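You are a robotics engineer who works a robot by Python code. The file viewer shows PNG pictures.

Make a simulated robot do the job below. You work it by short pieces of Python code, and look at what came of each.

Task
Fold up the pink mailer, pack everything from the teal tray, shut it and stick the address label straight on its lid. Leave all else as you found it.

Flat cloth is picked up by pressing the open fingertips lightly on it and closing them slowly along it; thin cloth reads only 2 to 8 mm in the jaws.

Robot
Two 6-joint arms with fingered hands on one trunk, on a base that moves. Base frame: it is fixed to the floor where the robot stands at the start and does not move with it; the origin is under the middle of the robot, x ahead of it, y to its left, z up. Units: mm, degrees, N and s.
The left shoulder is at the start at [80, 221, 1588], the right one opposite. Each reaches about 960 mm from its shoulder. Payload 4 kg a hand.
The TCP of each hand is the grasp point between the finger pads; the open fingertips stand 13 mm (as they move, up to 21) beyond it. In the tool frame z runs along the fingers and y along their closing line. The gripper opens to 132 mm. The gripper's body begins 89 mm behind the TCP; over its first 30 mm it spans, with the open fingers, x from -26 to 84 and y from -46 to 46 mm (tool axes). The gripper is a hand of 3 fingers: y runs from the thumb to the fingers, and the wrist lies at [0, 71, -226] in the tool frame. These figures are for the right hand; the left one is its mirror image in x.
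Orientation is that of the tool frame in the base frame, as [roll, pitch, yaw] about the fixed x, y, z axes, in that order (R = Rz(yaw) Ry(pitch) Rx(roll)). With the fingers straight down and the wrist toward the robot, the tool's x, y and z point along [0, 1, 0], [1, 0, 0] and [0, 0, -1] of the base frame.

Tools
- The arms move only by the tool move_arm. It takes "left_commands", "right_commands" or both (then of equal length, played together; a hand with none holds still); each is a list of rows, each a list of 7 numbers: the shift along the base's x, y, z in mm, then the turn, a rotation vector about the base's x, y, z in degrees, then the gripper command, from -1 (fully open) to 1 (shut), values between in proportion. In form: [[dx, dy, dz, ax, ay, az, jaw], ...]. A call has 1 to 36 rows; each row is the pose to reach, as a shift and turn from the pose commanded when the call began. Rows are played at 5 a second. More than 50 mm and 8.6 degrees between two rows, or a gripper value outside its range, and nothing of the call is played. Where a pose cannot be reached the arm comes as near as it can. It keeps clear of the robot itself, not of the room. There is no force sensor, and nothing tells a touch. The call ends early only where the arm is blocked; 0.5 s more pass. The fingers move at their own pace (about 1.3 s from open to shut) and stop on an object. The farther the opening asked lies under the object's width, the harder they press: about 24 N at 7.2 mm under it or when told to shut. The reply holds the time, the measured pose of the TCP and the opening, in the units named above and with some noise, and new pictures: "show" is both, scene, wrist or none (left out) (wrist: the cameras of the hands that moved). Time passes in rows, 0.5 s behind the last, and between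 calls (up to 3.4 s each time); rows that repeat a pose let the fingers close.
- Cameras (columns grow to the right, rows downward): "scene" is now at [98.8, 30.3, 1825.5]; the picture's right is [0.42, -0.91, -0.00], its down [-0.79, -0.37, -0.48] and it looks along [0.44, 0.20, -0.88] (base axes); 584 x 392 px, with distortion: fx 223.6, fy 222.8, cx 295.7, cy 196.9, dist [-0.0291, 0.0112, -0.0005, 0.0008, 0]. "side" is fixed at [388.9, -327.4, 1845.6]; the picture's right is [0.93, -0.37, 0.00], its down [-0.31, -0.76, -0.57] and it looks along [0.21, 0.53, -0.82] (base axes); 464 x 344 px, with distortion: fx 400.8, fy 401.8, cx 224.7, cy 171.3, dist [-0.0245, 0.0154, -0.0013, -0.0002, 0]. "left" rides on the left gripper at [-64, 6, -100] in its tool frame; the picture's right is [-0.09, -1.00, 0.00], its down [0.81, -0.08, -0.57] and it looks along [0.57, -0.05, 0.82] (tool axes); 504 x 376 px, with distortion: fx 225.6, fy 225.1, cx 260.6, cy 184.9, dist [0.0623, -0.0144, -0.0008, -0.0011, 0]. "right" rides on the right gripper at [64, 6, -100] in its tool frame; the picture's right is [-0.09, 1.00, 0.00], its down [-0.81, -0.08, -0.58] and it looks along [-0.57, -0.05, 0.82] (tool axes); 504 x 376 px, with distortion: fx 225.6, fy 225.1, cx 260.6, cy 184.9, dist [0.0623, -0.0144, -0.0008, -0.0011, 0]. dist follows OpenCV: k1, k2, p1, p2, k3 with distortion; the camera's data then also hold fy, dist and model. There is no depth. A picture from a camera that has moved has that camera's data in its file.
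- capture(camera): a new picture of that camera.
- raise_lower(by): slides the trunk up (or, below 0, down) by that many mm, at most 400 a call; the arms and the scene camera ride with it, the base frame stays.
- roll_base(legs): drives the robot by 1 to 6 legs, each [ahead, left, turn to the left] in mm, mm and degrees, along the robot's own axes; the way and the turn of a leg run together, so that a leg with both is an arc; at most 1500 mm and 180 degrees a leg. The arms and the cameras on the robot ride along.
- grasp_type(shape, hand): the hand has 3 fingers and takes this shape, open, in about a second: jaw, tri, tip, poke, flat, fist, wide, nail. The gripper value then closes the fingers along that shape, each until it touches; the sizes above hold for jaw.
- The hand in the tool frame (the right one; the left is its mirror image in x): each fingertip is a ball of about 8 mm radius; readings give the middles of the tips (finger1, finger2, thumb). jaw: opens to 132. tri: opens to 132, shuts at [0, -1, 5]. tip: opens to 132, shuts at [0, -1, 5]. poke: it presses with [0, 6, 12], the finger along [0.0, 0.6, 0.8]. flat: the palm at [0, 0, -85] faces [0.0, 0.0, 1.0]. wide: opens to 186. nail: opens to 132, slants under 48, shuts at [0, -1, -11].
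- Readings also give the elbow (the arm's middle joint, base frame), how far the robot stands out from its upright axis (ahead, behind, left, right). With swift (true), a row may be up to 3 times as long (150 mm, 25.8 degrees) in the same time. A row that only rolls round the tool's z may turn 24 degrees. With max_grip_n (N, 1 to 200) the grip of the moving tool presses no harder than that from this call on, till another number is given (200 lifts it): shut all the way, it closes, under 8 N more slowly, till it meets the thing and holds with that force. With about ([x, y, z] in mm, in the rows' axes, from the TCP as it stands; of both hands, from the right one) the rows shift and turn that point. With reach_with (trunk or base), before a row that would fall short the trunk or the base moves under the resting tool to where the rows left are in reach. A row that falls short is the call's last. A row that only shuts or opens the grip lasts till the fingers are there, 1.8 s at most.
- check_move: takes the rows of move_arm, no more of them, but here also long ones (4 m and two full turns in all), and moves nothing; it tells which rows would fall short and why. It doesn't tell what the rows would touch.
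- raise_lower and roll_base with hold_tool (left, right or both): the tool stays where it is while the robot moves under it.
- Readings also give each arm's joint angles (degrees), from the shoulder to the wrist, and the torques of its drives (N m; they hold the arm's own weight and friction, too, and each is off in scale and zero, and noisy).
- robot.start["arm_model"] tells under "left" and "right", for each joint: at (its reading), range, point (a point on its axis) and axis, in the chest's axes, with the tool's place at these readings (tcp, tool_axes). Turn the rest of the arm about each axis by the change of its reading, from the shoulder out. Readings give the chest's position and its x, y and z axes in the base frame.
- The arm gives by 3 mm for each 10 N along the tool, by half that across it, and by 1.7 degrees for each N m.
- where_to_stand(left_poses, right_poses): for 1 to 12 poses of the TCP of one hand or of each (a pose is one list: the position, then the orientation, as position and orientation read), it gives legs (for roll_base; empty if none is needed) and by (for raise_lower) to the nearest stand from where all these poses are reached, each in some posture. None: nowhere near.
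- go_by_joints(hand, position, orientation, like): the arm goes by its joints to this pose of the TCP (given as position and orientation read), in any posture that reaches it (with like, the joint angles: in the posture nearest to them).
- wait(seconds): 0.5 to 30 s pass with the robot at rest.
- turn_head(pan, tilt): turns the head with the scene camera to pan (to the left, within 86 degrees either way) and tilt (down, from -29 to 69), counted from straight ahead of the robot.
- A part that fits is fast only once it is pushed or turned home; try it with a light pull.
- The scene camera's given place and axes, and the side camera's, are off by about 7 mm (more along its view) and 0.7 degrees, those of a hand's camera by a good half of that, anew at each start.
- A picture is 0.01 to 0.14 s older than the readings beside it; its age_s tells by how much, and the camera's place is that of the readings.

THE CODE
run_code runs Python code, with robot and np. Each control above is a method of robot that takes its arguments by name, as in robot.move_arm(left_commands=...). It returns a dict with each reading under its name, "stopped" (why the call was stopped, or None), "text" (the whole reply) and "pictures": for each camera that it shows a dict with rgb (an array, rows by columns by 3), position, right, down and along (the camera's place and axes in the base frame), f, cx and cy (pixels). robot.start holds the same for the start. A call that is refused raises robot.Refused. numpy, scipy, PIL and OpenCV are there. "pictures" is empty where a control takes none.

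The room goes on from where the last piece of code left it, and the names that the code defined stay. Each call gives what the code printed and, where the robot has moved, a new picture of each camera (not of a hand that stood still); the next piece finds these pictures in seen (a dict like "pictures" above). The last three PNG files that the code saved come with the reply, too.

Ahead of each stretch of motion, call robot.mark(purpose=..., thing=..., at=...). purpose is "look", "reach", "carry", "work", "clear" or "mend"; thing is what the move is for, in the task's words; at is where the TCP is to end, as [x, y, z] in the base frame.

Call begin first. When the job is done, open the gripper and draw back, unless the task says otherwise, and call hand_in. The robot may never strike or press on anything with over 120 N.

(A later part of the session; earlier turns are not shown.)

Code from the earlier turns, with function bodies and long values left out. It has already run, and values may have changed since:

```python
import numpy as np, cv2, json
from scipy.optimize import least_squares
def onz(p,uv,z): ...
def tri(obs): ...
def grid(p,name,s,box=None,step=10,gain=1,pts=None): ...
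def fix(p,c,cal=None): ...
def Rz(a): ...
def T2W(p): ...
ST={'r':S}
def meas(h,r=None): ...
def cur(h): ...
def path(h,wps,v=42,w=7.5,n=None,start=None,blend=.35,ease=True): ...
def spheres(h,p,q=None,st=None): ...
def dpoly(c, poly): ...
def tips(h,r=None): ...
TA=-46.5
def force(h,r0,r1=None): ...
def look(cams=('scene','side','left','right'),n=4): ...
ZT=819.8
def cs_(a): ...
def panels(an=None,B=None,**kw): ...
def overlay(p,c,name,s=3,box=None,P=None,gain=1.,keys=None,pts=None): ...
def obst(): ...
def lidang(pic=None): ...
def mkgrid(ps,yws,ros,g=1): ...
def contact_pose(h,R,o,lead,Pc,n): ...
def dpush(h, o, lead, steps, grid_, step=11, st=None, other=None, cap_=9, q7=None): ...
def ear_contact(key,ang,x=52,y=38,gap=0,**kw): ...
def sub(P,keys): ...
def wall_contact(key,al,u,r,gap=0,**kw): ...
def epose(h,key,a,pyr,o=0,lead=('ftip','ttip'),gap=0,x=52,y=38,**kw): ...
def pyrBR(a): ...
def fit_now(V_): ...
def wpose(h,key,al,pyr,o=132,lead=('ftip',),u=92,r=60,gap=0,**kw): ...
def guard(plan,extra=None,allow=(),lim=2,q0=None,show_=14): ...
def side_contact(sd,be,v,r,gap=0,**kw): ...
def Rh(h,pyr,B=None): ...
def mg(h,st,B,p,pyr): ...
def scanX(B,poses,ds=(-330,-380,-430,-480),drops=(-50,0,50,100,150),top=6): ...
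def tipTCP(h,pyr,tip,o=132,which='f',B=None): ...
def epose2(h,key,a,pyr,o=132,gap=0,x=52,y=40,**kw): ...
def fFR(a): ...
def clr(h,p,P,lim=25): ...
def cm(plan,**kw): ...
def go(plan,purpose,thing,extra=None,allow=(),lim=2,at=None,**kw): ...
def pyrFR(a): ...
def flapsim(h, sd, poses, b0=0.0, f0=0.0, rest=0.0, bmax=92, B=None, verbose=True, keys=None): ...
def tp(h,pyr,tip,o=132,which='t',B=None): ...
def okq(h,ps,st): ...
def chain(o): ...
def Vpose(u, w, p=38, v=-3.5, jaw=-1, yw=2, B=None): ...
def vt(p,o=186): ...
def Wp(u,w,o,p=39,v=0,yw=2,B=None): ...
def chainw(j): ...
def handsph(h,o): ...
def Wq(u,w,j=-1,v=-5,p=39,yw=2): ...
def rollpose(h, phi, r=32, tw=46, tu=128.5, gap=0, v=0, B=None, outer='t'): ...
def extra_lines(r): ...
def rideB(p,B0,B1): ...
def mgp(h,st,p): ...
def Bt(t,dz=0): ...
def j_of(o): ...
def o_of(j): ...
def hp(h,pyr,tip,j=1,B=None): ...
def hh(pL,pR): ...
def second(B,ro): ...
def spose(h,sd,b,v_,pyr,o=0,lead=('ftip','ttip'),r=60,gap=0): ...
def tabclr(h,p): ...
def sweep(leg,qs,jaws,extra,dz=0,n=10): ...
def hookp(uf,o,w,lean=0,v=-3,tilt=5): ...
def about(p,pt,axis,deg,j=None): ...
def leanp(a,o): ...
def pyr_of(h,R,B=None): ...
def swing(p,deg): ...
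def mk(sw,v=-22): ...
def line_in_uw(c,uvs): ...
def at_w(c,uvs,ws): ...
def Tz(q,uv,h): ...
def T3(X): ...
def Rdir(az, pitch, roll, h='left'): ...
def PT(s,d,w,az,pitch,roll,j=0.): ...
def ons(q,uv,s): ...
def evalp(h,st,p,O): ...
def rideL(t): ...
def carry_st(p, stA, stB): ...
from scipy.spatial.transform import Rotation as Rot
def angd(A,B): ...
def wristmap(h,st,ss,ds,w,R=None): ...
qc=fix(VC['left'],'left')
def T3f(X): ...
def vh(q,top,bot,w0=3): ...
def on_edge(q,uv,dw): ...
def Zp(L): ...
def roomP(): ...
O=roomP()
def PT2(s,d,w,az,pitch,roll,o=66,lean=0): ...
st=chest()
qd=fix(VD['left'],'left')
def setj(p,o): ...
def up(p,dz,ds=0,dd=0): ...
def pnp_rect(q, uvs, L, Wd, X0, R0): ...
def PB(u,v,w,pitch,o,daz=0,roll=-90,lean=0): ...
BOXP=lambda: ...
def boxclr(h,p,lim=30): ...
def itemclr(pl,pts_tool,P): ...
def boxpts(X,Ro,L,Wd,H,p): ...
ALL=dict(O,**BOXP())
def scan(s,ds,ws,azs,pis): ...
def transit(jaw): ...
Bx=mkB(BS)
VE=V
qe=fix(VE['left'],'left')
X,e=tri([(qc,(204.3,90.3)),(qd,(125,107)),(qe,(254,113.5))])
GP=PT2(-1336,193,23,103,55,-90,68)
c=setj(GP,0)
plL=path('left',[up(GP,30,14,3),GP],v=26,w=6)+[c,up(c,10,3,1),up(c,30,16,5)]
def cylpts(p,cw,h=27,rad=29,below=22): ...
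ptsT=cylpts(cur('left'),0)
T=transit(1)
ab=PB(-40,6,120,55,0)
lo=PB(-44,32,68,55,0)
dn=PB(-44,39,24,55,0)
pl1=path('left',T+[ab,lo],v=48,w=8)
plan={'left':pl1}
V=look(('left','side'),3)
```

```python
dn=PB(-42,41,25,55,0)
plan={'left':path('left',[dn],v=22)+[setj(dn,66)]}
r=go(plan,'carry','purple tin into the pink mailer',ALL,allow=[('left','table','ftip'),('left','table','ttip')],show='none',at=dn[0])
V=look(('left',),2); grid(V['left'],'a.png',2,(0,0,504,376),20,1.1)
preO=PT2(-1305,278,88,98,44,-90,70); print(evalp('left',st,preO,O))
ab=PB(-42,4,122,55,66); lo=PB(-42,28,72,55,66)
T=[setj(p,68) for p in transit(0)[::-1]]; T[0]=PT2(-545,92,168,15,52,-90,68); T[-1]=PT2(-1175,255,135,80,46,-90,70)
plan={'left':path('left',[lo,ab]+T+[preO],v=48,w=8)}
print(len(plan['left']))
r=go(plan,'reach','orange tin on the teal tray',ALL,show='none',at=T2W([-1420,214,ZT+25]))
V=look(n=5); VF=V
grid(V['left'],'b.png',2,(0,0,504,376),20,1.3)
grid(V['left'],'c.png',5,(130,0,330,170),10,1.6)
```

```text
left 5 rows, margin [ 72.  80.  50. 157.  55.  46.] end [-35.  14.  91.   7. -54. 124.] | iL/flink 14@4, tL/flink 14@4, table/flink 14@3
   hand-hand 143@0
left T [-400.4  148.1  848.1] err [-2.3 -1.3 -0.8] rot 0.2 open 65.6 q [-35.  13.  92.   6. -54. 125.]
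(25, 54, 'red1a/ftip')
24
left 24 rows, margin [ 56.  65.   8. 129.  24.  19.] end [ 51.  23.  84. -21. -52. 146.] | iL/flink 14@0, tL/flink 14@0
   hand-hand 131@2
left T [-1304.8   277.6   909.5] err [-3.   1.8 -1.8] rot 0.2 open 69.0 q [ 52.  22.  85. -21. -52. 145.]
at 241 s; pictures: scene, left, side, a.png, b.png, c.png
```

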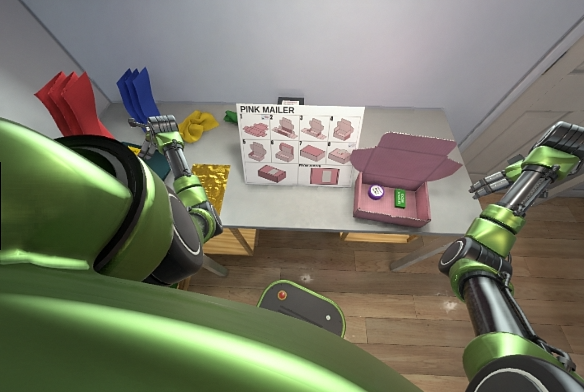

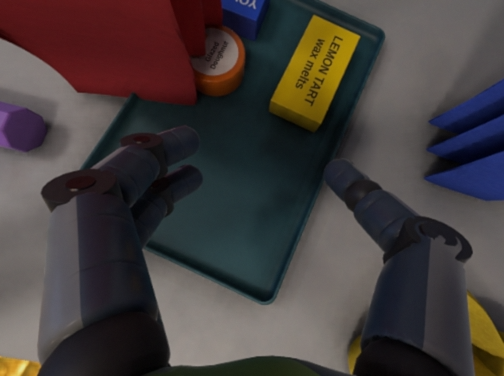

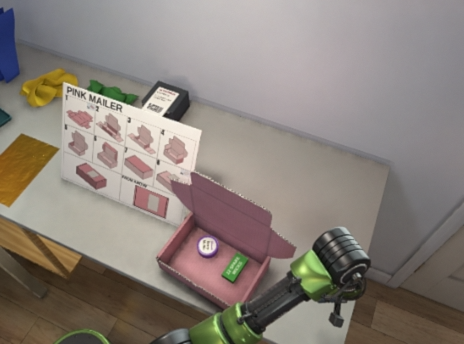

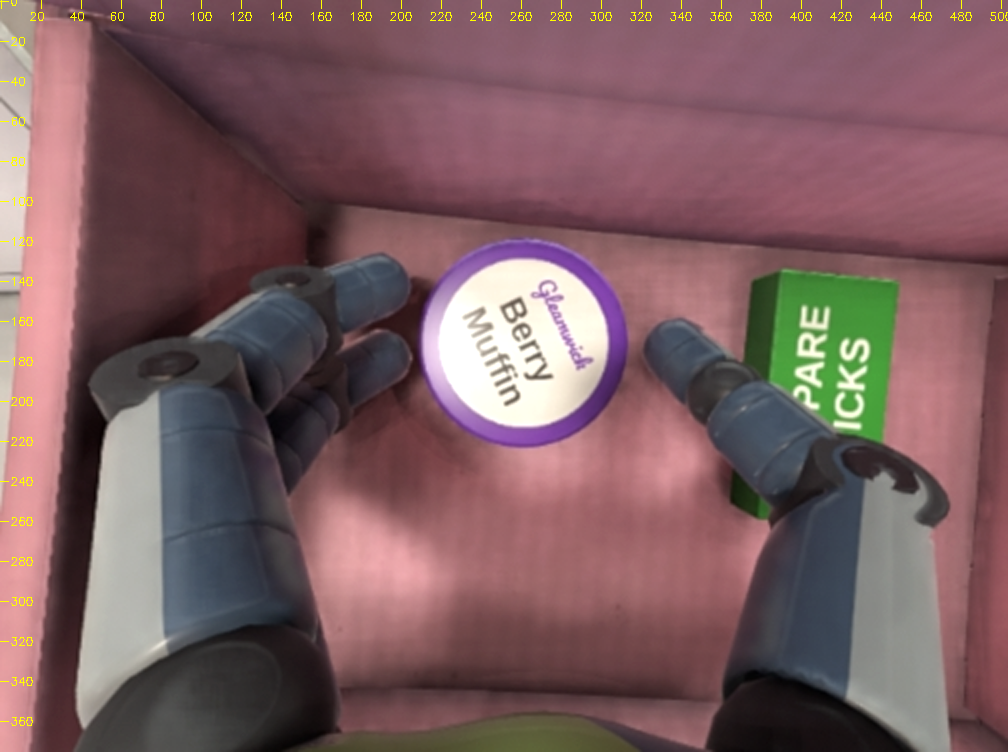

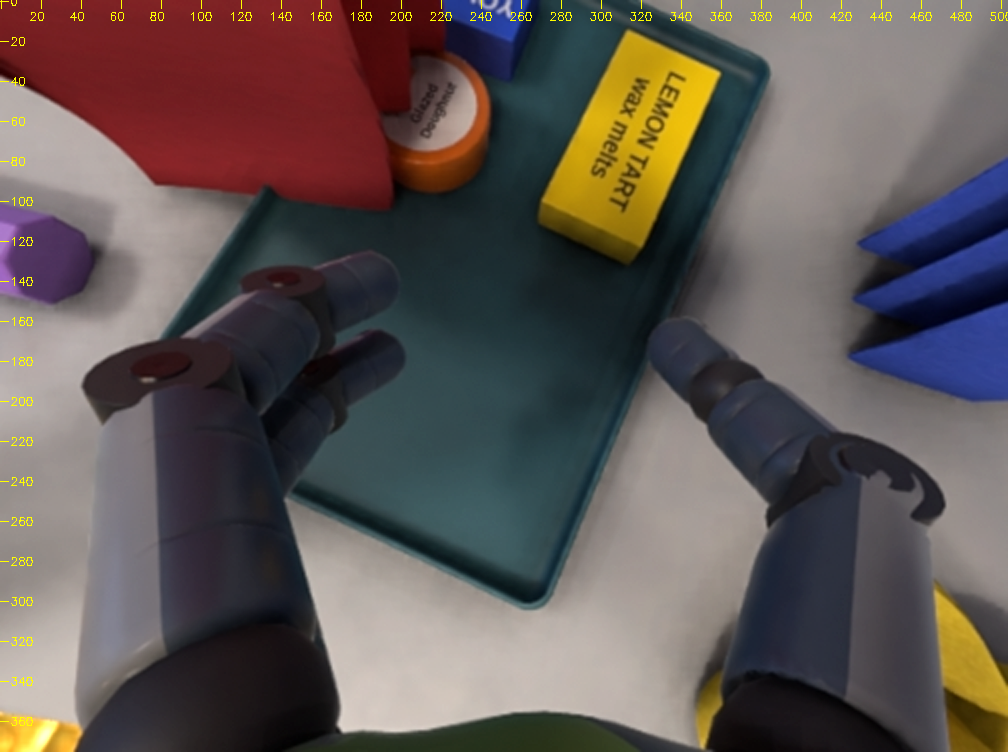

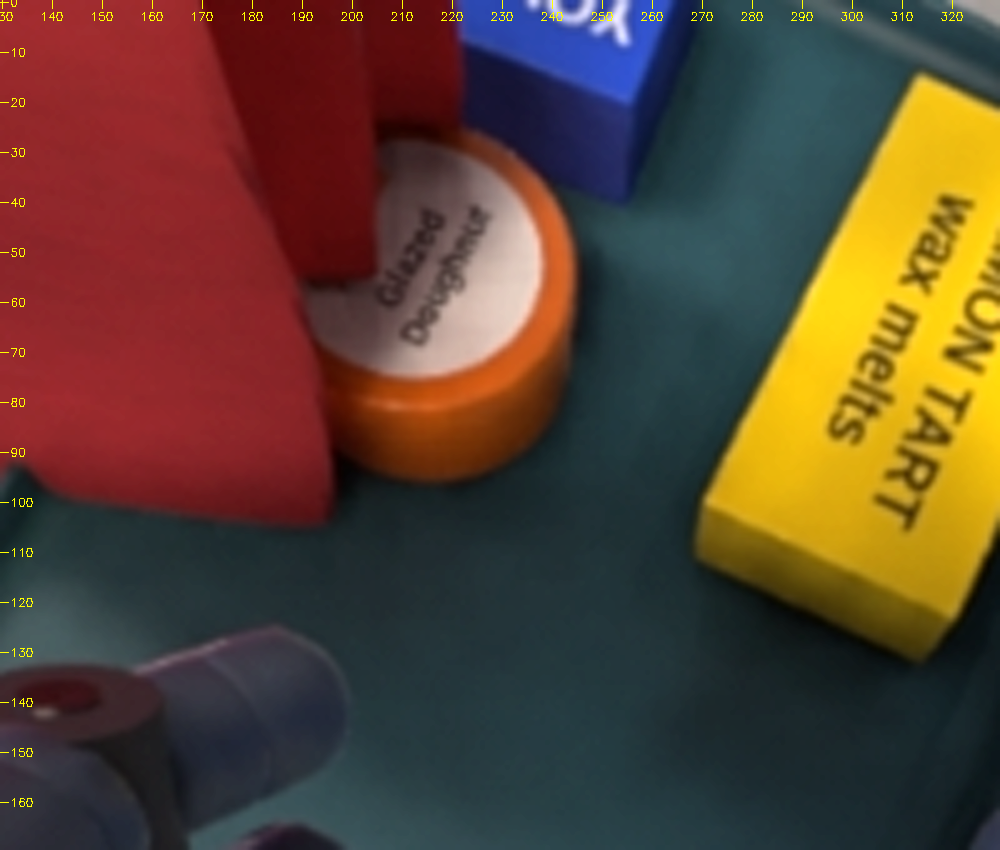

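```python
qf=fix(VF['left'],'left'); print(T3f(qf['position']))
def circ(q,uvs,w,r=None):
    P=np.array([T3f(onz(q,[uv],ZT+w)[0])[:2] for uv in uvs]); 
    o=least_squares(lambda x:np.hypot(*(P-x[:2]).T)-(r or x[2]),np.r_[P.mean(0),25]); return o.x.round(1),np.abs(o.fun).max().round(1)
print('label',circ(qf,[(238,52),(212,75),(212,27.3),(231,35),(231,67),(196,69)],29))
print('bottom',circ(qf,[(217,95.5),(200,90),(235,88),(243,74)],3,28))
print('blue',vh(qf,(256,19),(255,40)),[T3f(onz(qf,[uv],ZT+34)[0]) for uv in [(256,19),(222,7),(263,0)]],[T3f(onz(qf,[uv],ZT+3)[0]) for uv in [(255,40),(238,34),(269,3)]])
print('yellow',[T3f(onz(qf,[uv],ZT+23)[0])[:2] for uv in [(313,14),(359.5,36),(321,123),(270.5,99.5)]],vh(qf,(321,123),(314,132)),vh(qf,(270.5,99.5),(268.5,110.5)))
print('tray',[T3f(onz(qf,[uv],ZT+11)[0])[:2] for uv in [(385,35),(300,0),(272,300),(133,93),(83,165)]])
Oc={k:v for k,v in O.items() if not k.startswith('red')}
for pi in (50,55,60):
    print(pi,[(az,)+evalp('left',st,PT2(-1419,214,20,az,pi,-90,68,le),O)[:2] for az,le in ((90,0),(100,0),(110,0),(120,0),(110,6))])
```

```text
[-1274.7   274.3   209.7]
label (array([-1420.3,   213.1,    23.1]), np.float64(0.5))
bottom (array([-1422.1,   212.3,    25. ]), np.float64(0.6))
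blue (array([-1464.8,   243.9,     3. ]), np.float64(26.4)) [array([-1456.9,   245.1,    34. ]), array([-1460.1,   213.6,    34. ]), array([-1477.6,   247.2,    34. ])] [array([-1464.8,   243.9,     3. ]), array([-1466.8,   225.6,     3. ]), array([-1511.7,   249.4,     3. ])]
yellow [array([-1488.6,   295.5]), array([-1476.5,   343.8]), array([-1379.8,   321.8]), array([-1391.3,   272.8])] (array([-1380. ,   321.5,     3. ]), np.float64(22.8)) (array([-1391.7,   273. ,     3. ]), np.float64(22.3))
tray [array([-1497.2,   374.3]), array([-1514.9,   280.8]), array([-1223.3,   308.9]), array([-1372.7,   149.9]), array([-1298.9,   131.5])]
50 [(90, 38, -10), (100, 39, -8), (110, 20, -9), (120, 3, -9), (110, 21, -9)]
55 [(90, 37, -21), (100, 39, -17), (110, 23, -18), (120, 6, -18), (110, 23, -19)]
60 [(90, 36, -39), (100, 38, -30), (110, 25, -30), (120, 9, -31), (110, 25, -32)]
at 241 s; pictures: none, as the robot has not moved
```

```python
def parts(h,p,Os):
    c,r_,nm=spheres(h,p); out={}
    for k,poly in Os.items():
        d=dpoly(c,np.array(poly))-r_
        for n,x in zip(nm,d): out[n]=min(out.get(n,99),round(x))
    return out
REDS={k:v for k,v in O.items() if k.startswith('red')}
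for a in [(-1376,218,40,103,42),(-1380,220,36,103,40),(-1384,220,32,103,38),(-1384,220,32,103,35)]:
    p=PT2(*a,-90,70); print(a,parts('left',p,REDS),mgp('left',st,p)[0],T3(p[0]+p[1]@np.array([-12,43,5])),T3(p[0]+p[1]@np.array([12,43,5])))
```

```text
(-1376, 218, 40, 103, 42) {'flink': -3, 'ftip': -6, 'tlink': 38, 'ttip': 37, 'palm': 44, 'body': 51, 'cam': -3, 'wrist': 77} 25 [-1374.   174.    49.] [-1359.   178.    31.]
(-1380, 220, 36, 103, 40) {'flink': -5, 'ftip': -7, 'tlink': 41, 'ttip': 40, 'palm': 45, 'body': 52, 'cam': -2, 'wrist': 82} 24 [-1378.   176.    45.] [-1363.   180.    27.]
(-1384, 220, 32, 103, 38) {'flink': -8, 'ftip': -4, 'tlink': 42, 'ttip': 41, 'palm': 46, 'body': 53, 'cam': 0, 'wrist': 86} 22 [-1382.   176.    41.] [-1367.   180.    23.]
(-1384, 220, 32, 103, 35) {'flink': -7, 'ftip': -5, 'tlink': 42, 'ttip': 41, 'palm': 51, 'body': 59, 'cam': 6, 'wrist': 96} 19 [-1381.   177.    42.] [-1368.   180.    22.]
at 241 s; pictures: none, as the robot has not moved
```

```python
pt=PT2(-1384,218,36,103,39,-90,70)
plan={'left':path('left',[PT2(-1352,232,52,102,41,-90,70),pt],v=22)}
r0=ST['r']; print(r0['left_fingertips'])
r=go(plan,'reach','orange tin on the teal tray',Oc,show='none',at=T2W([-1420,213,ZT+25]))
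print(r['left_fingertips'],[T3f(t) for t in tips('left')],force('left',r0)[0])
V=look(('left',),4)
grid(V['left'],'a.png',2,(0,0,504,376),20,1.3)
```

```text
[[-12.5, 42.1, 4.8], [11.2, 42.0, 4.8], [0.1, -43.5, 4.0]]
left 7 rows, margin [ 48.  87.  64. 138.  64.  24.] end [ 59.  22.  74. -26. -39. 148.] | 
   hand-hand 388@0
left T [-1383.9   218.    858.5] err [-3.2  2.1 -0.4] rot 0.2 open 69.0 q [ 60.  21.  75. -25. -39. 146.]
[[-12.5, 42.1, 4.8], [11.2, 42.0, 4.8], [0.1, -43.5, 4.0]] [array([-1385.9,   174.3,    45.3]), array([-1371.3,   177.8,    26.9]), array([-1396.5,   259.7,    36.1])] [-1.1  0.7 -1.2]
at 243 s; pictures: scene, left, side, a.png
```

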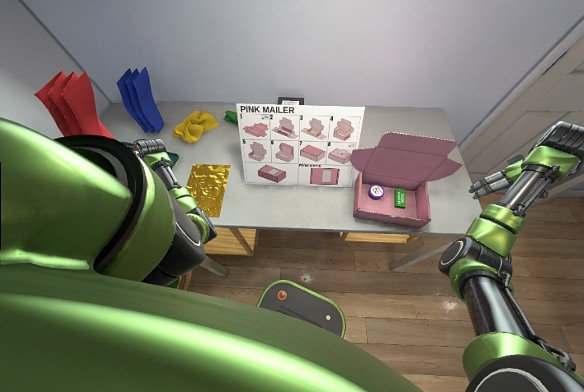

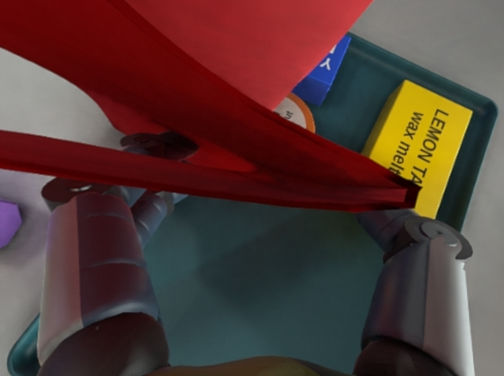

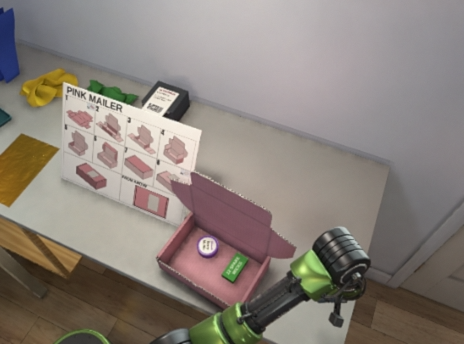

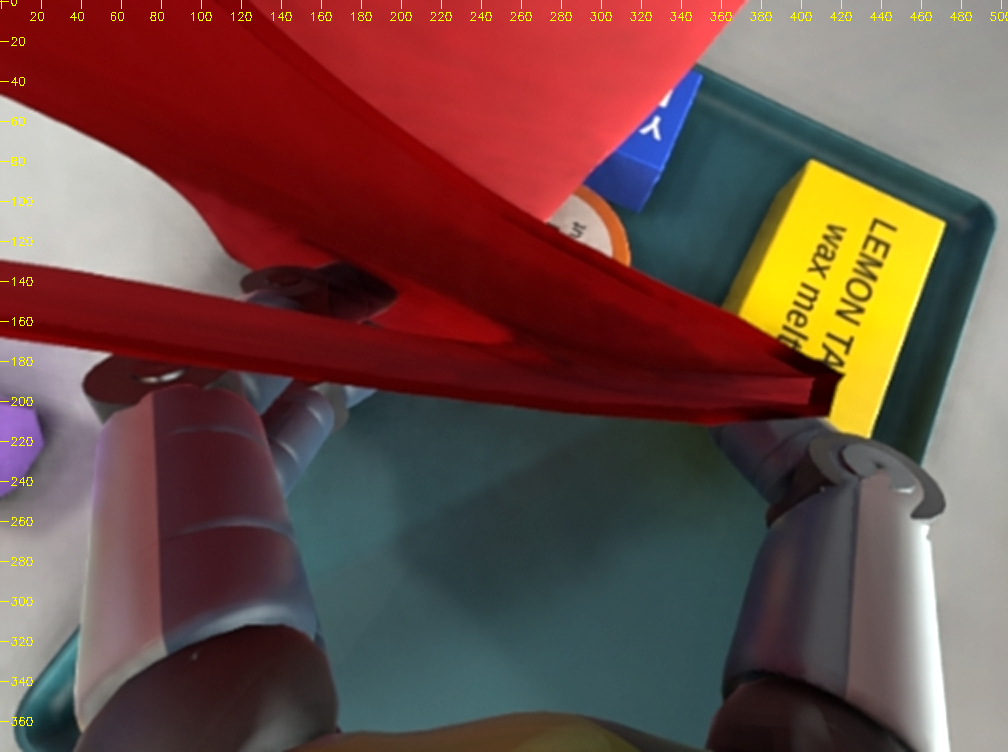

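```python
GO=PT2(-1417.5,211.3,23,105,57,-90,68); c=setj(GO,0)
plL=path('left',[up(GO,8,10,2),GO],v=14,w=5)+[c,up(c,9,3,3),up(c,20,22,14),up(c,32,52,26)]
plan={'left':plL}
r0=ST['r']
r=go(plan,'reach','orange tin on the teal tray',Oc,allow=[('left','table','ftip'),('left','table','ttip')],show='none',at=GO[0])
print(r['left_fingertips'],[T3f(t) for t in tips('left')],force('left',r0)[0])
V=look(('left',),4)
grid(V['left'],'a.png',2,(0,0,504,376),20,1.3)
```

```text
left 10 rows, margin [ 40.  88.  66. 141.  60.  26.] end [ 61.  27.  77.  -8. -55. 145.] | table/flink 12@6
   hand-hand 394@0
left T [-1364.7   235.6   879.2] err [-3.  -0.3  0.2] rot 0.3 open 49.8 q [ 62.  27.  78.  -8. -55. 145.]
[[-12.2, 31.8, 5.1], [11.3, 33.5, 4.3], [0.0, -32.0, 2.9]] [array([-1369. ,   201.5,    61.6]), array([-1349.1,   205.2,    49.5]), array([-1374.6,   266.1,    57.1])] [-2.2  2.7  0.9]
at 246 s; pictures: scene, left, side, a.png
```

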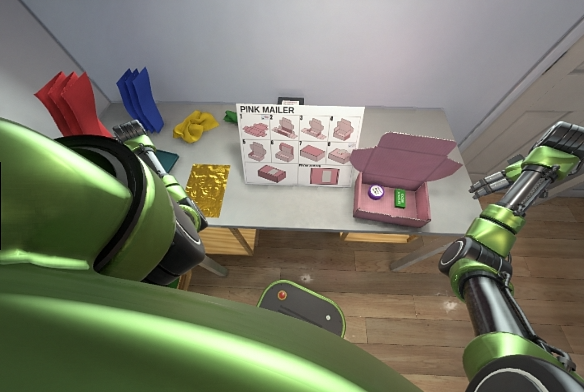

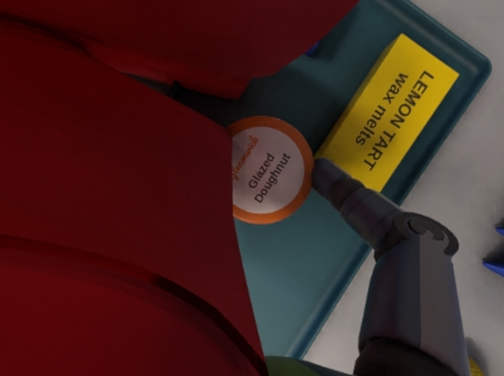

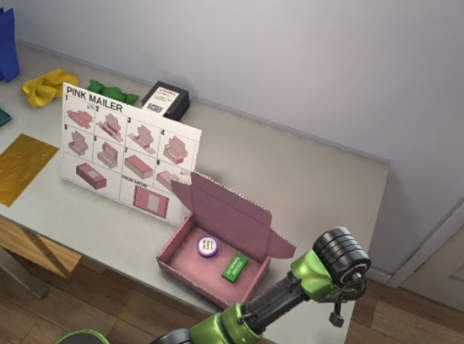

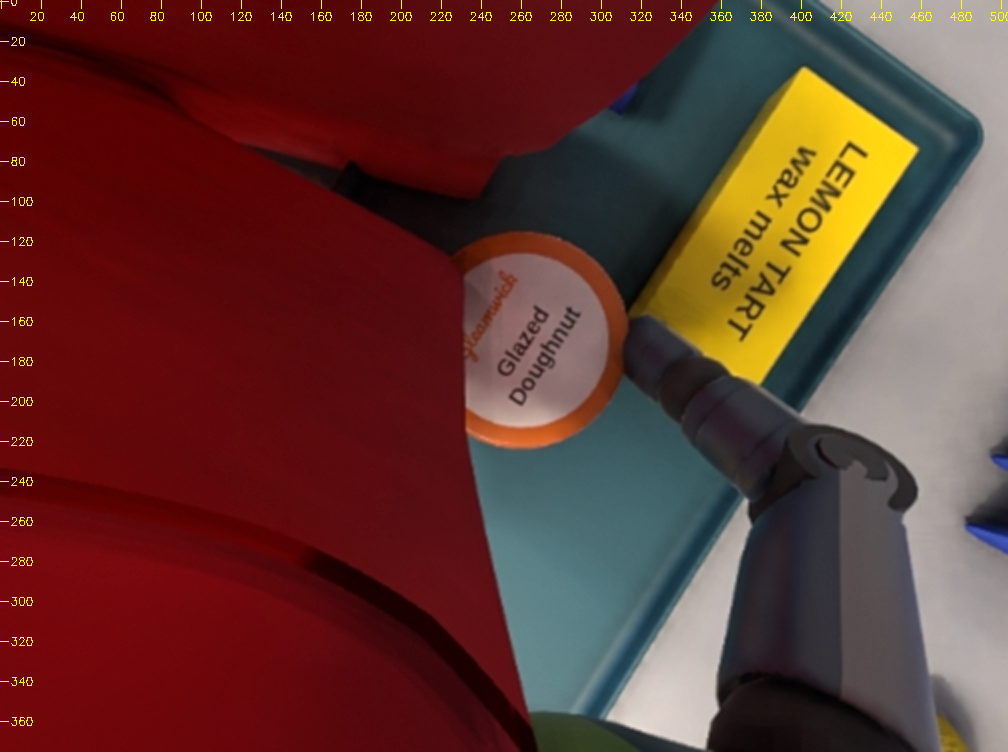

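```python
qs=fix(VF['side'],'side'); print('purple at',np.round(Bx.inv(onz(qs,[(207.5,244)],ZT+29)[0])))
ptsT=cylpts(cur('left'),0,below=21)
T=transit(1); T[0]=PT2(-1215,248,108,84,53,-90,0); T[-1]=PT2(-545,92,168,15,54,-90,0)
for v,pi in [(-19,60),(-19,63),(-19,66),(-21,66)]: print(v,pi,boxclr('left',PB(-42,v,26,pi,66)))
ab=PB(-42,-14,120,62,0); lo=PB(-42,-21,66,65,0); dn=PB(-42,-20,27,65,0)
pl1=path('left',T+[ab,lo],v=48,w=8)
plan={'left':pl1}; ALLc=dict(Oc,**BOXP()); print(itemclr(pl1,ptsT,dict(ALLc,**obst())))
r=go(plan,'carry','orange tin into the pink mailer',ALLc,show='none',at=dn[0])
print(ST['r']['left_fingertips'],np.round(Bx.inv(tips('left'))))
V=look(('left','side'),3)
overlay(V['left'],'left','a.png',2,None,panels(),1.1)
```

```text
purple at [-44.  38.  29.]
-19 60 {'f': 7, 'iL': 10, 'tL': 10}
-19 63 {'f': 11, 'iL': 10, 'tL': 10}
-19 66 {'f': 15, 'iL': 10, 'tL': 10}
-21 66 {'f': 13, 'iL': 9, 'tL': 10}
{'f': (28, 23)}
left 24 rows, margin [ 48.  65.   8. 129.  24.  19.] end [-38.  14. 102.   9. -70. 133.] | 
   hand-hand 125@21
left T [-409.5   88.5  889.1] err [-1.9 -0.1 -1.2] rot 0.1 open 49.8 q [-38.  13. 103.   9. -70. 133.]
[[-12.2, 31.8, 5.1], [11.8, 32.8, 5.4], [0.0, -32.0, 2.9]] [[-75. -11.  70.]
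 [-76. -33.  59.]
 [-11. -24.  67.]]
at 252 s; pictures: scene, left, side, a.png
```

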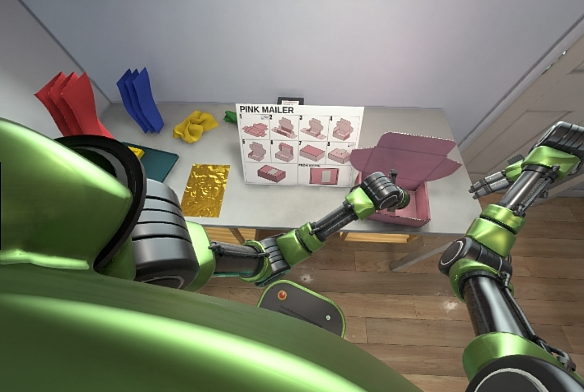

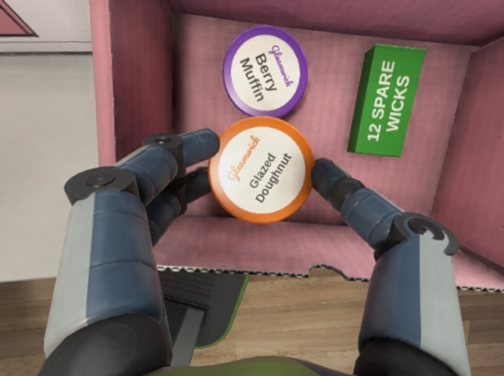

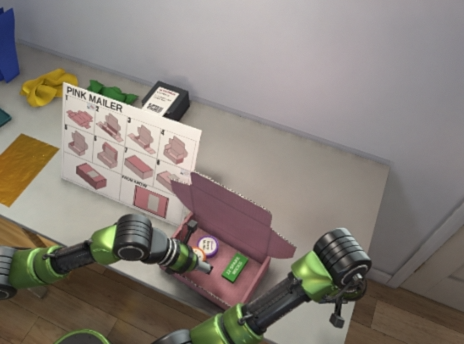

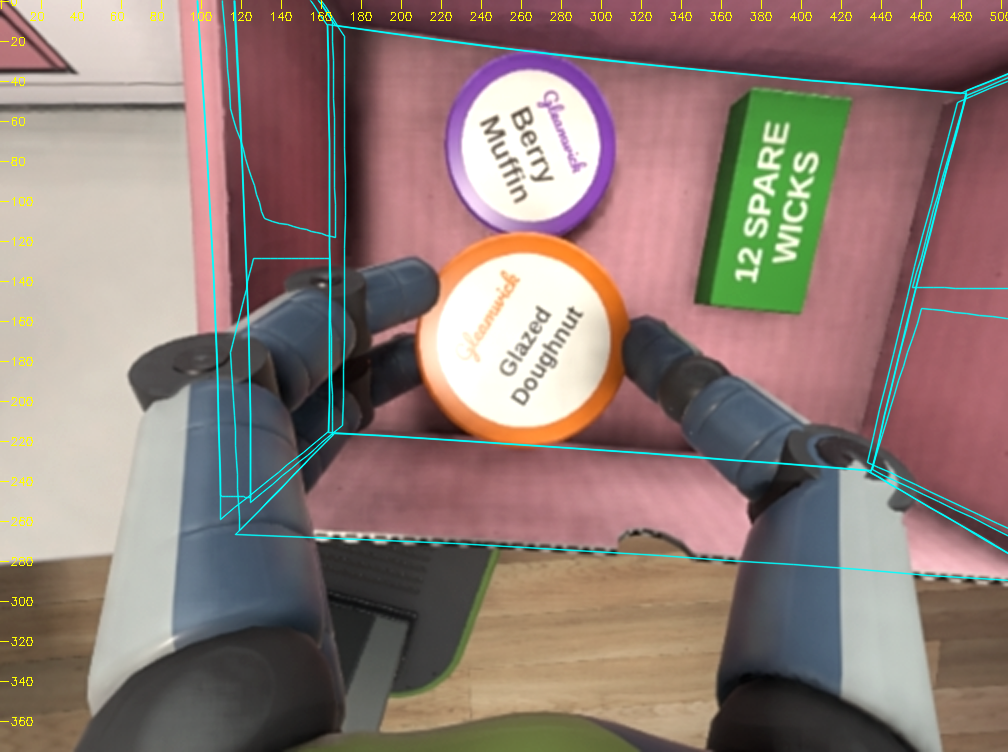

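```python
q=fix(V['left'],'left'); print('purple',np.round(Bx.inv(onz(q,[(265,72)],ZT+29)[0])))
dn=PB(-42,-21,27,63,0)
plan={'left':path('left',[dn],v=22)+[setj(dn,66)]}
r=go(plan,'carry','orange tin into the pink mailer',ALLc,allow=[('left','table','ftip'),('left','table','ttip')],show='none',at=dn[0])
V=look(('left',),2); grid(V['left'],'a.png',2,(0,0,504,376),20,1.1)
yc=np.array([-1434,308.2]); ya=np.array([-cs_(77)[1],cs_(77)[0]]); c=yc-ya*18
GY=PT2(c[0]+3,c[1]-1,20,82,51,-90,66,4); print(evalp('left',st,GY,O)); preY=PT2(c[0]+22,c[1]+6,64,86,47,-90,66,4); print(evalp('left',st,preY,O))
ab=PB(-44,-22,122,58,66); lo=PB(-42,-24,72,62,66)
T=[setj(p,66) for p in transit(0)[::-1]]; T[0]=PT2(-545,92,168,15,52,-90,66); T[-1]=PT2(-1190,268,135,78,46,-90,66)
plan={'left':path('left',[lo,ab]+T+[PT2(-1330,302,90,84,46,-90,66,3),preY],v=48,w=8)}
print(len(plan['left']))
r=go(plan,'reach','yellow box on the teal tray',ALL,show='none',at=GY[0])
V=look(n=5); VG=V
grid(V['left'],'b.png',2,(0,0,504,376),20,1.3)
grid(V['left'],'c.png',5,(70,0,290,170),10,1.6)
```

```text
purple [-45.  38.  29.]
left 5 rows, margin [ 69.  77.  46. 155.  46.  40.] end [-38.  11.  98.   8. -62. 132.] | f/flink 11@3, iL/flink 11@4, tL/flink 11@4
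   hand-hand 126@3
left T [-410.1   89.7  851.7] err [-1.3  1.2  0.4] rot 0.1 open 64.5 q [-39.  10.  99.   7. -63. 132.]
(43, 5, 'red2b/wrist')
(47, 22, 'redback1/flink')
26
left 26 rows, margin [ 47.  65.   8. 129.  25.  19.] end [ 60.  35.  62.   1. -44. 120.] | 
   hand-hand 116@1
left T [-1394.9   309.4   884.6] err [-3.2  2.3 -2.8] rot 0.2 open 64.5 q [ 60.  34.  64.   2. -45. 119.]
at 261 s; pictures: scene, left, side, a.png, b.png, c.png
```

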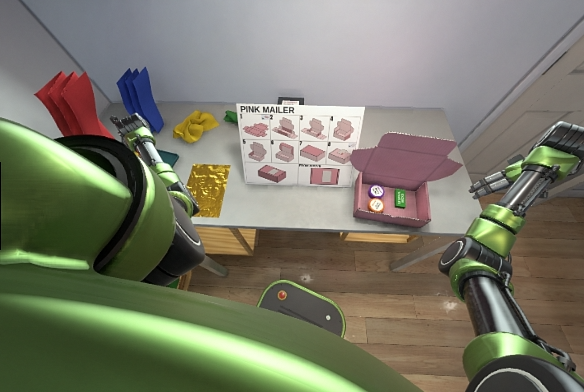

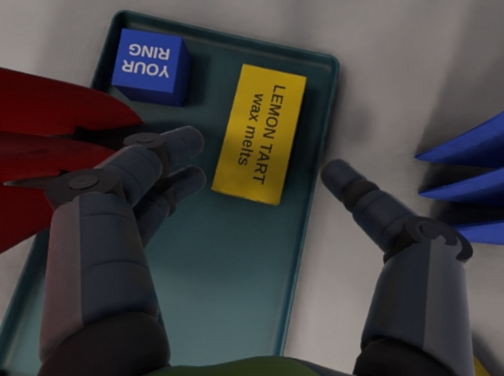

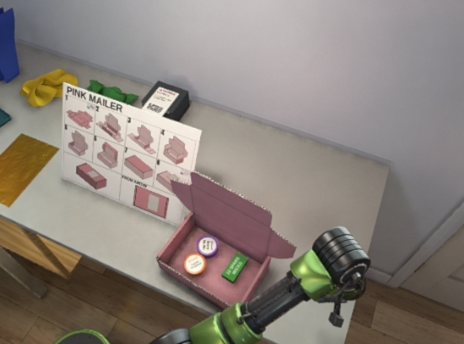

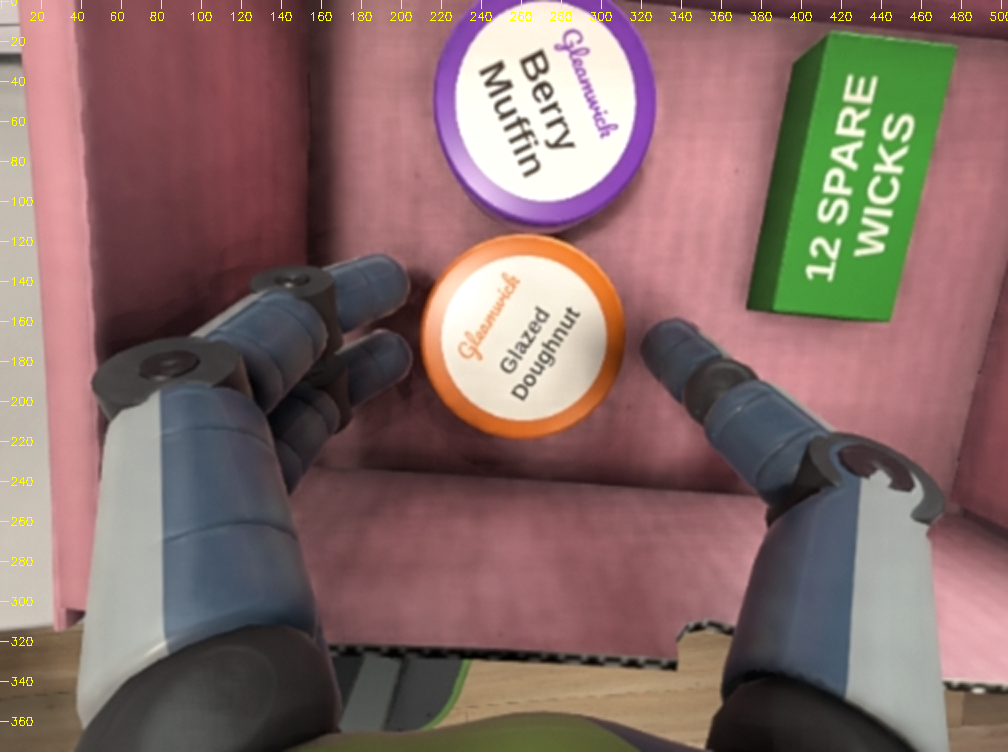

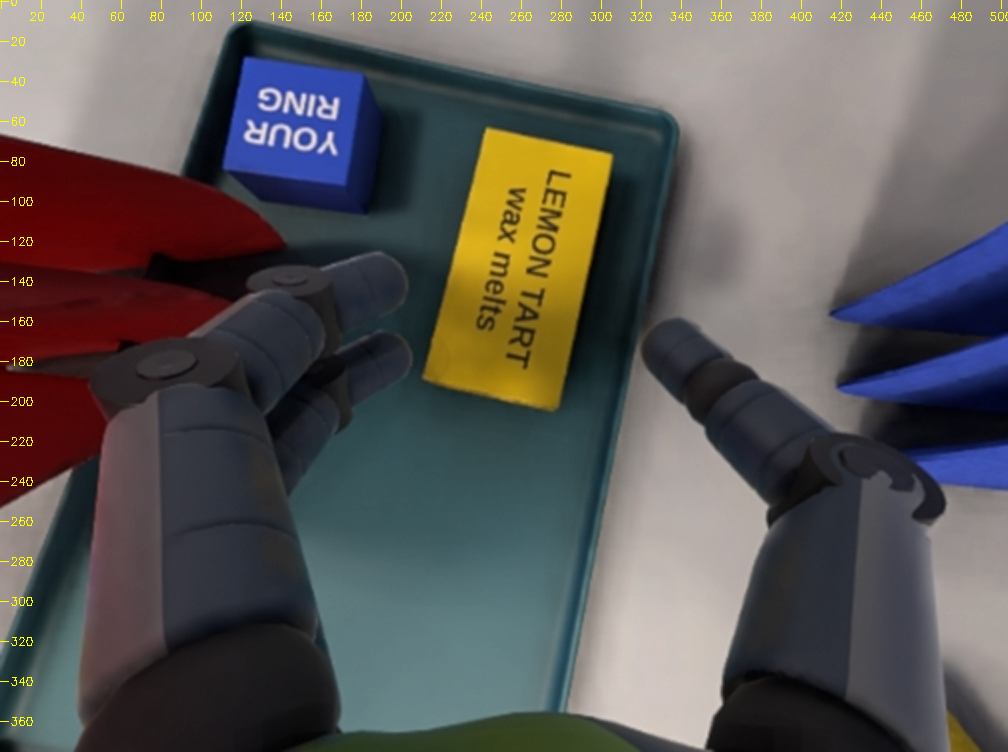

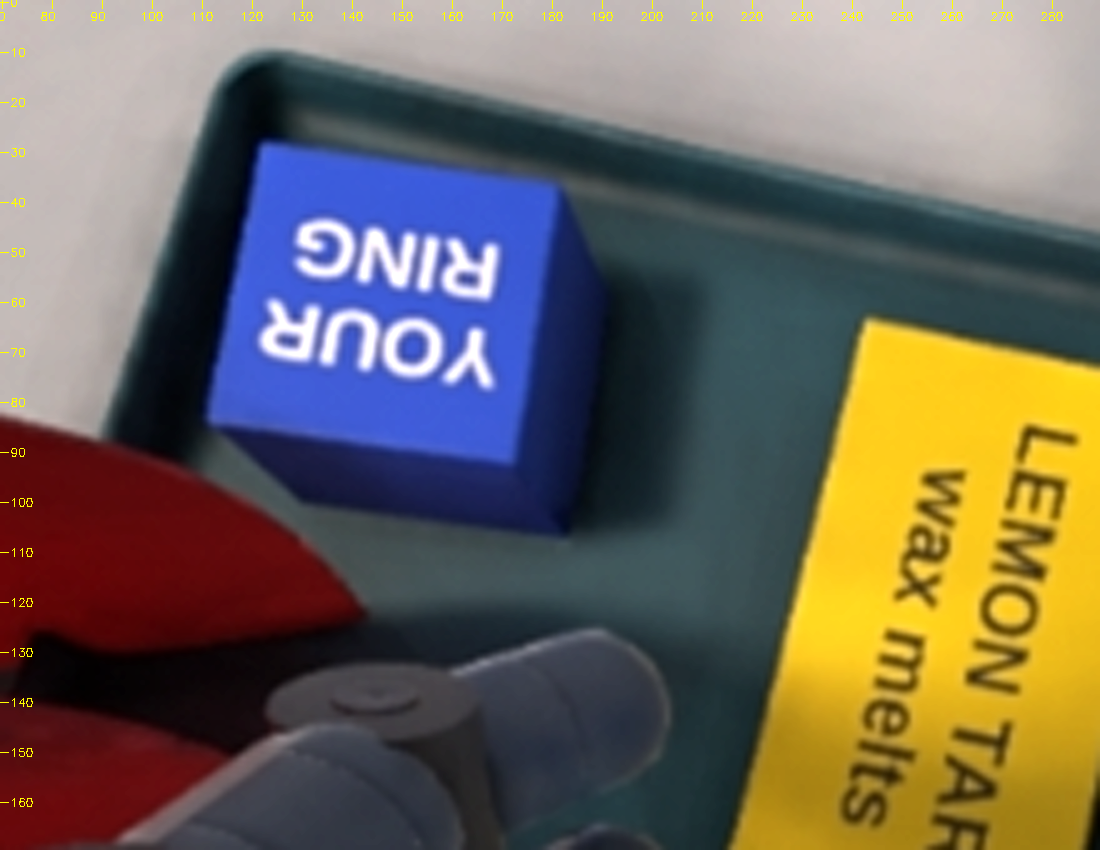

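```python
qg=fix(VG['left'],'left'); print(T3f(qg['position']))
print(vh(qg,(172.5,92.5),(183.5,106.5)),vh(qg,(181.5,36.5),(191,57)),vh(qg,(111,84),(130.5,100)))
print('blue',[T3f(onz(qg,[uv],ZT+27)[0])[:2] for uv in [(121.7,27.5),(181.5,36.5),(172.5,92.5),(111,84)]])
print('yellow',[T3f(onz(qg,[uv],ZT+23)[0])[:2] for uv in [(242.7,63),(306,77),(278,204.5),(210.5,188.5)]])
X,e=tri([(qg,(242.7,63)),(qf,(313,14))]); print(T3f(X),e); X,e=tri([(qg,(278,204.5)),(qf,(321,123))]); print(T3f(X),e); X,e=tri([(qg,(172.5,92.5)),(qf,(256,19))]); print(T3f(X),e)
print('tray',[T3f(onz(qg,[uv],ZT+11)[0])[:2] for uv in [(114,16),(90,87),(124,10),(200,26)]])
```

```text
[-1369.    309.9   186.3]
(array([-1462. ,   244.4,     3. ]), np.float64(25.2)) (array([-1506.9,   249.9,     3. ]), np.float64(25.2)) (array([-1467.5,   200.3,     3. ]), np.float64(26.6))
blue [array([-1511.8,   205.7]), array([-1505.3,   250.3]), array([-1460.7,   244.7]), array([-1466.8,   200.1])]
yellow [array([-1486.9,   296.3]), array([-1474.8,   344.9]), array([-1376.9,   321.7]), array([-1389. ,   272.9])]
[-1486.1   295.9    24.7] [0.6704523986797815, 0.6704523986796617]
[-1376.8   320.9    27.9] [0.44313606119073445, 0.4431360611909343]
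[-1459.    245.4    31.1] [0.9731996682648293, 0.9731996682648133]
tray [array([-1536.4,   188.5]), array([-1473.8,   173. ]), array([-1542. ,   196.4]), array([-1528.5,   259.6])]
at 261 s; pictures: none, as the robot has not moved
```

```python
GY=PT2(-1413,303.2,20.8,80,54,-90,64,0); c=setj(GY,0); print(evalp('left',st,GY,O))
plL=path('left',[up(GY,18,5,0),GY],v=18,w=5)+[c,up(c,9,2,0),up(c,24,14,0),up(c,40,36,-2)]
plan={'left':plL}
r0=ST['r']
r=go(plan,'reach','yellow box on the teal tray',Oc,allow=[('left','table','ftip'),('left','table','ttip')],show='none',at=GY[0],max_grip_n=26)
print(r['left_fingertips'],[T3f(t) for t in tips('left')],force('left',r0)[0])
V=look(('left',),4)
grid(V['left'],'a.png',2,(0,0,504,376),20,1.3)
```

```text
(41, -12, 'red2b/wrist')
left 9 rows, margin [ 42.  87.  52. 143.  63.  55.] end [ 63.  31.  70.  16. -52. 111.] | table/flink 9@5
   hand-hand 407@8
left T [-1376.3   300.    882.9] err [-2.   1.1 -1.7] rot 0.3 open 44.1 q [ 64.  31.  71.  17. -52. 111.]
[[-12.2, 27.7, 4.8], [12.1, 33.2, 6.1], [0.9, -28.4, 3.2]] [array([-1393.7,   275. ,    66.4]), array([-1376.1,   266.2,    51.1]), array([-1372.4,   328.1,    59.9])] [-1.9  0.9 -0.4]
at 264 s; pictures: scene, left, side, a.png
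```

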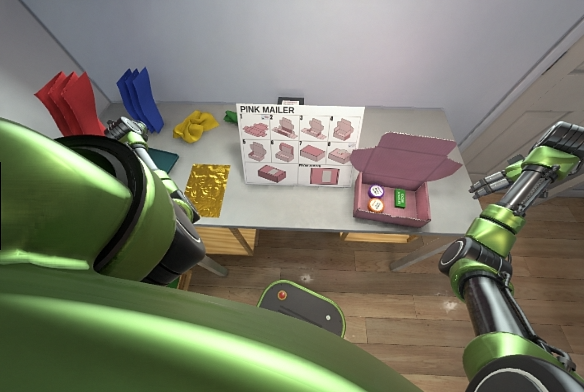

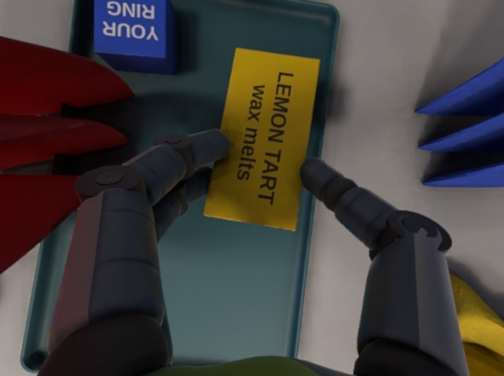

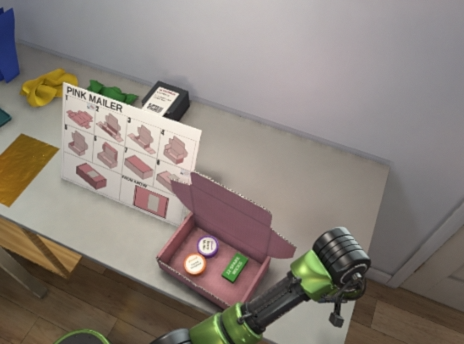

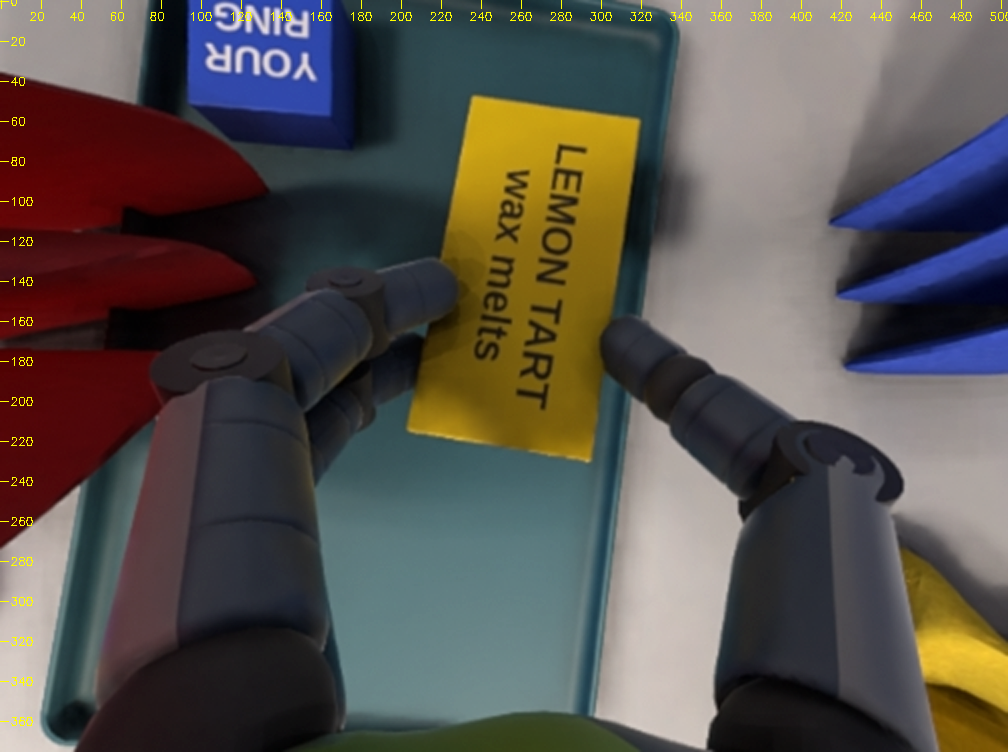

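```python
q=fix(V['left'],'left'); Pm,Rm=meas('left')
X,Ro,e=pnp_rect(q,[(235.5,47.5),(319.5,59),(295,230),(203.3,214.5)],100.5,50.3,Pm,Rz(TA+77))
print(T3f(X),e,np.round(Rot.from_matrix(Rz(TA).T@Ro).as_euler('ZXY',degrees=True),1))
ptsY=boxpts(X,Ro,100.5,50.3,20,(Pm,Rm)); cY=(X-Pm)@Rm; RY=Rm.T@Ro
for pi,le in [(54,0),(48,0),(46,-4),(44,-4)]:
    p=PB(-43,-8,52,pi,0,3,-90,le); Xd=Bx.inv(ptsY@p[1].T+p[0]); print(pi,le,Xd.min(0).round(),Xd.max(0).round(),np.round(Rot.from_matrix(Bx.R.T@p[1]@RY).as_euler('ZXY',degrees=True),1),boxclr('left',setj(p,62)),mgp('left',st,p)[0])
```

```text
[-1396.7   302.4    57. ] 0.16498084211241348 [74.2 -6.8 -5.4]
54 0 [-72. -44.  22.] [-16.  60.  58.] [-2.5 -6.8 -5.5] {'f': 22, 'iL': 12, 'tL': 12} 37
48 0 [-72. -42.  29.] [-16.  61.  55.] [-2.5 -0.8 -4.9] {'f': 15, 'iL': 12, 'tL': 12} 36
46 -4 [-72. -42.  27.] [-15.  61.  57.] [-2.4  1.5 -8.7] {'f': 11, 'iL': 10, 'tL': 10} 35
44 -4 [-72. -42.  26.] [-15.  62.  60.] [-2.3  3.5 -8.5] {'f': 9, 'iL': 10, 'tL': 10} 34
at 264 s; pictures: none, as the robot has not moved
```

```python
dn=PB(-42,-8,52,47.5,0,3,-90,4.5); Xd=Bx.inv(ptsY@dn[1].T+dn[0]); print(Xd.min(0).round(),Xd.max(0).round(),boxclr('left',setj(dn,62)))
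T=transit(1); T[0]=PT2(-1215,272,115,76,50,-90,0); T[1]=PT2(-1020,208,195,68,46,-90,0); T[2]=PT2(-860,170,222,66,44,-90,0); T[3]=PT2(-700,124,202,48,46,-90,0); T[-1]=PT2(-545,76,172,18,48,-90,0)
ab=PB(-44,-18,128,47.5,0,3,-90,4); lo=PB(-42,-9,78,47.5,0,3,-90,4.5)
pl1=path('left',T+[ab,lo],v=47,w=8)
plan={'left':pl1}; print(itemclr(pl1,ptsY,dict(ALLc,**obst())))
r=go(plan,'carry','yellow box into the pink mailer',ALLc,show='none',at=dn[0])
print(ST['r']['left_fingertips'],np.round(Bx.inv(tips('left'))))
V=look(('left','side'),3)
overlay(V['left'],'left','a.png',2,None,panels(),1.1)
```

```text
[-71. -42.  31.] [-17.  61.  53.] {'f': 17, 'iL': 15, 'tL': 15}
{'lid': (16, 24), 'b': (16, 24)}
left 25 rows, margin [ 46.  65.   8. 124.  22.  17.] end [-44.  11. 101. -11. -61. 134.] | 
   hand-hand 83@23
left T [-405.5   99.9  901.6] err [ 0.1 -1.1  0.1] rot 0.2 open 43.8 q [-45.  11. 102. -12. -62. 135.]
[[-12.2, 27.7, 4.8], [12.1, 33.2, 6.1], [0.9, -28.4, 3.2]] [[-68.  -2.  89.]
 [-74. -20.  72.]
 [-13. -10.  77.]]
at 270 s; pictures: scene, left, side, a.png
```

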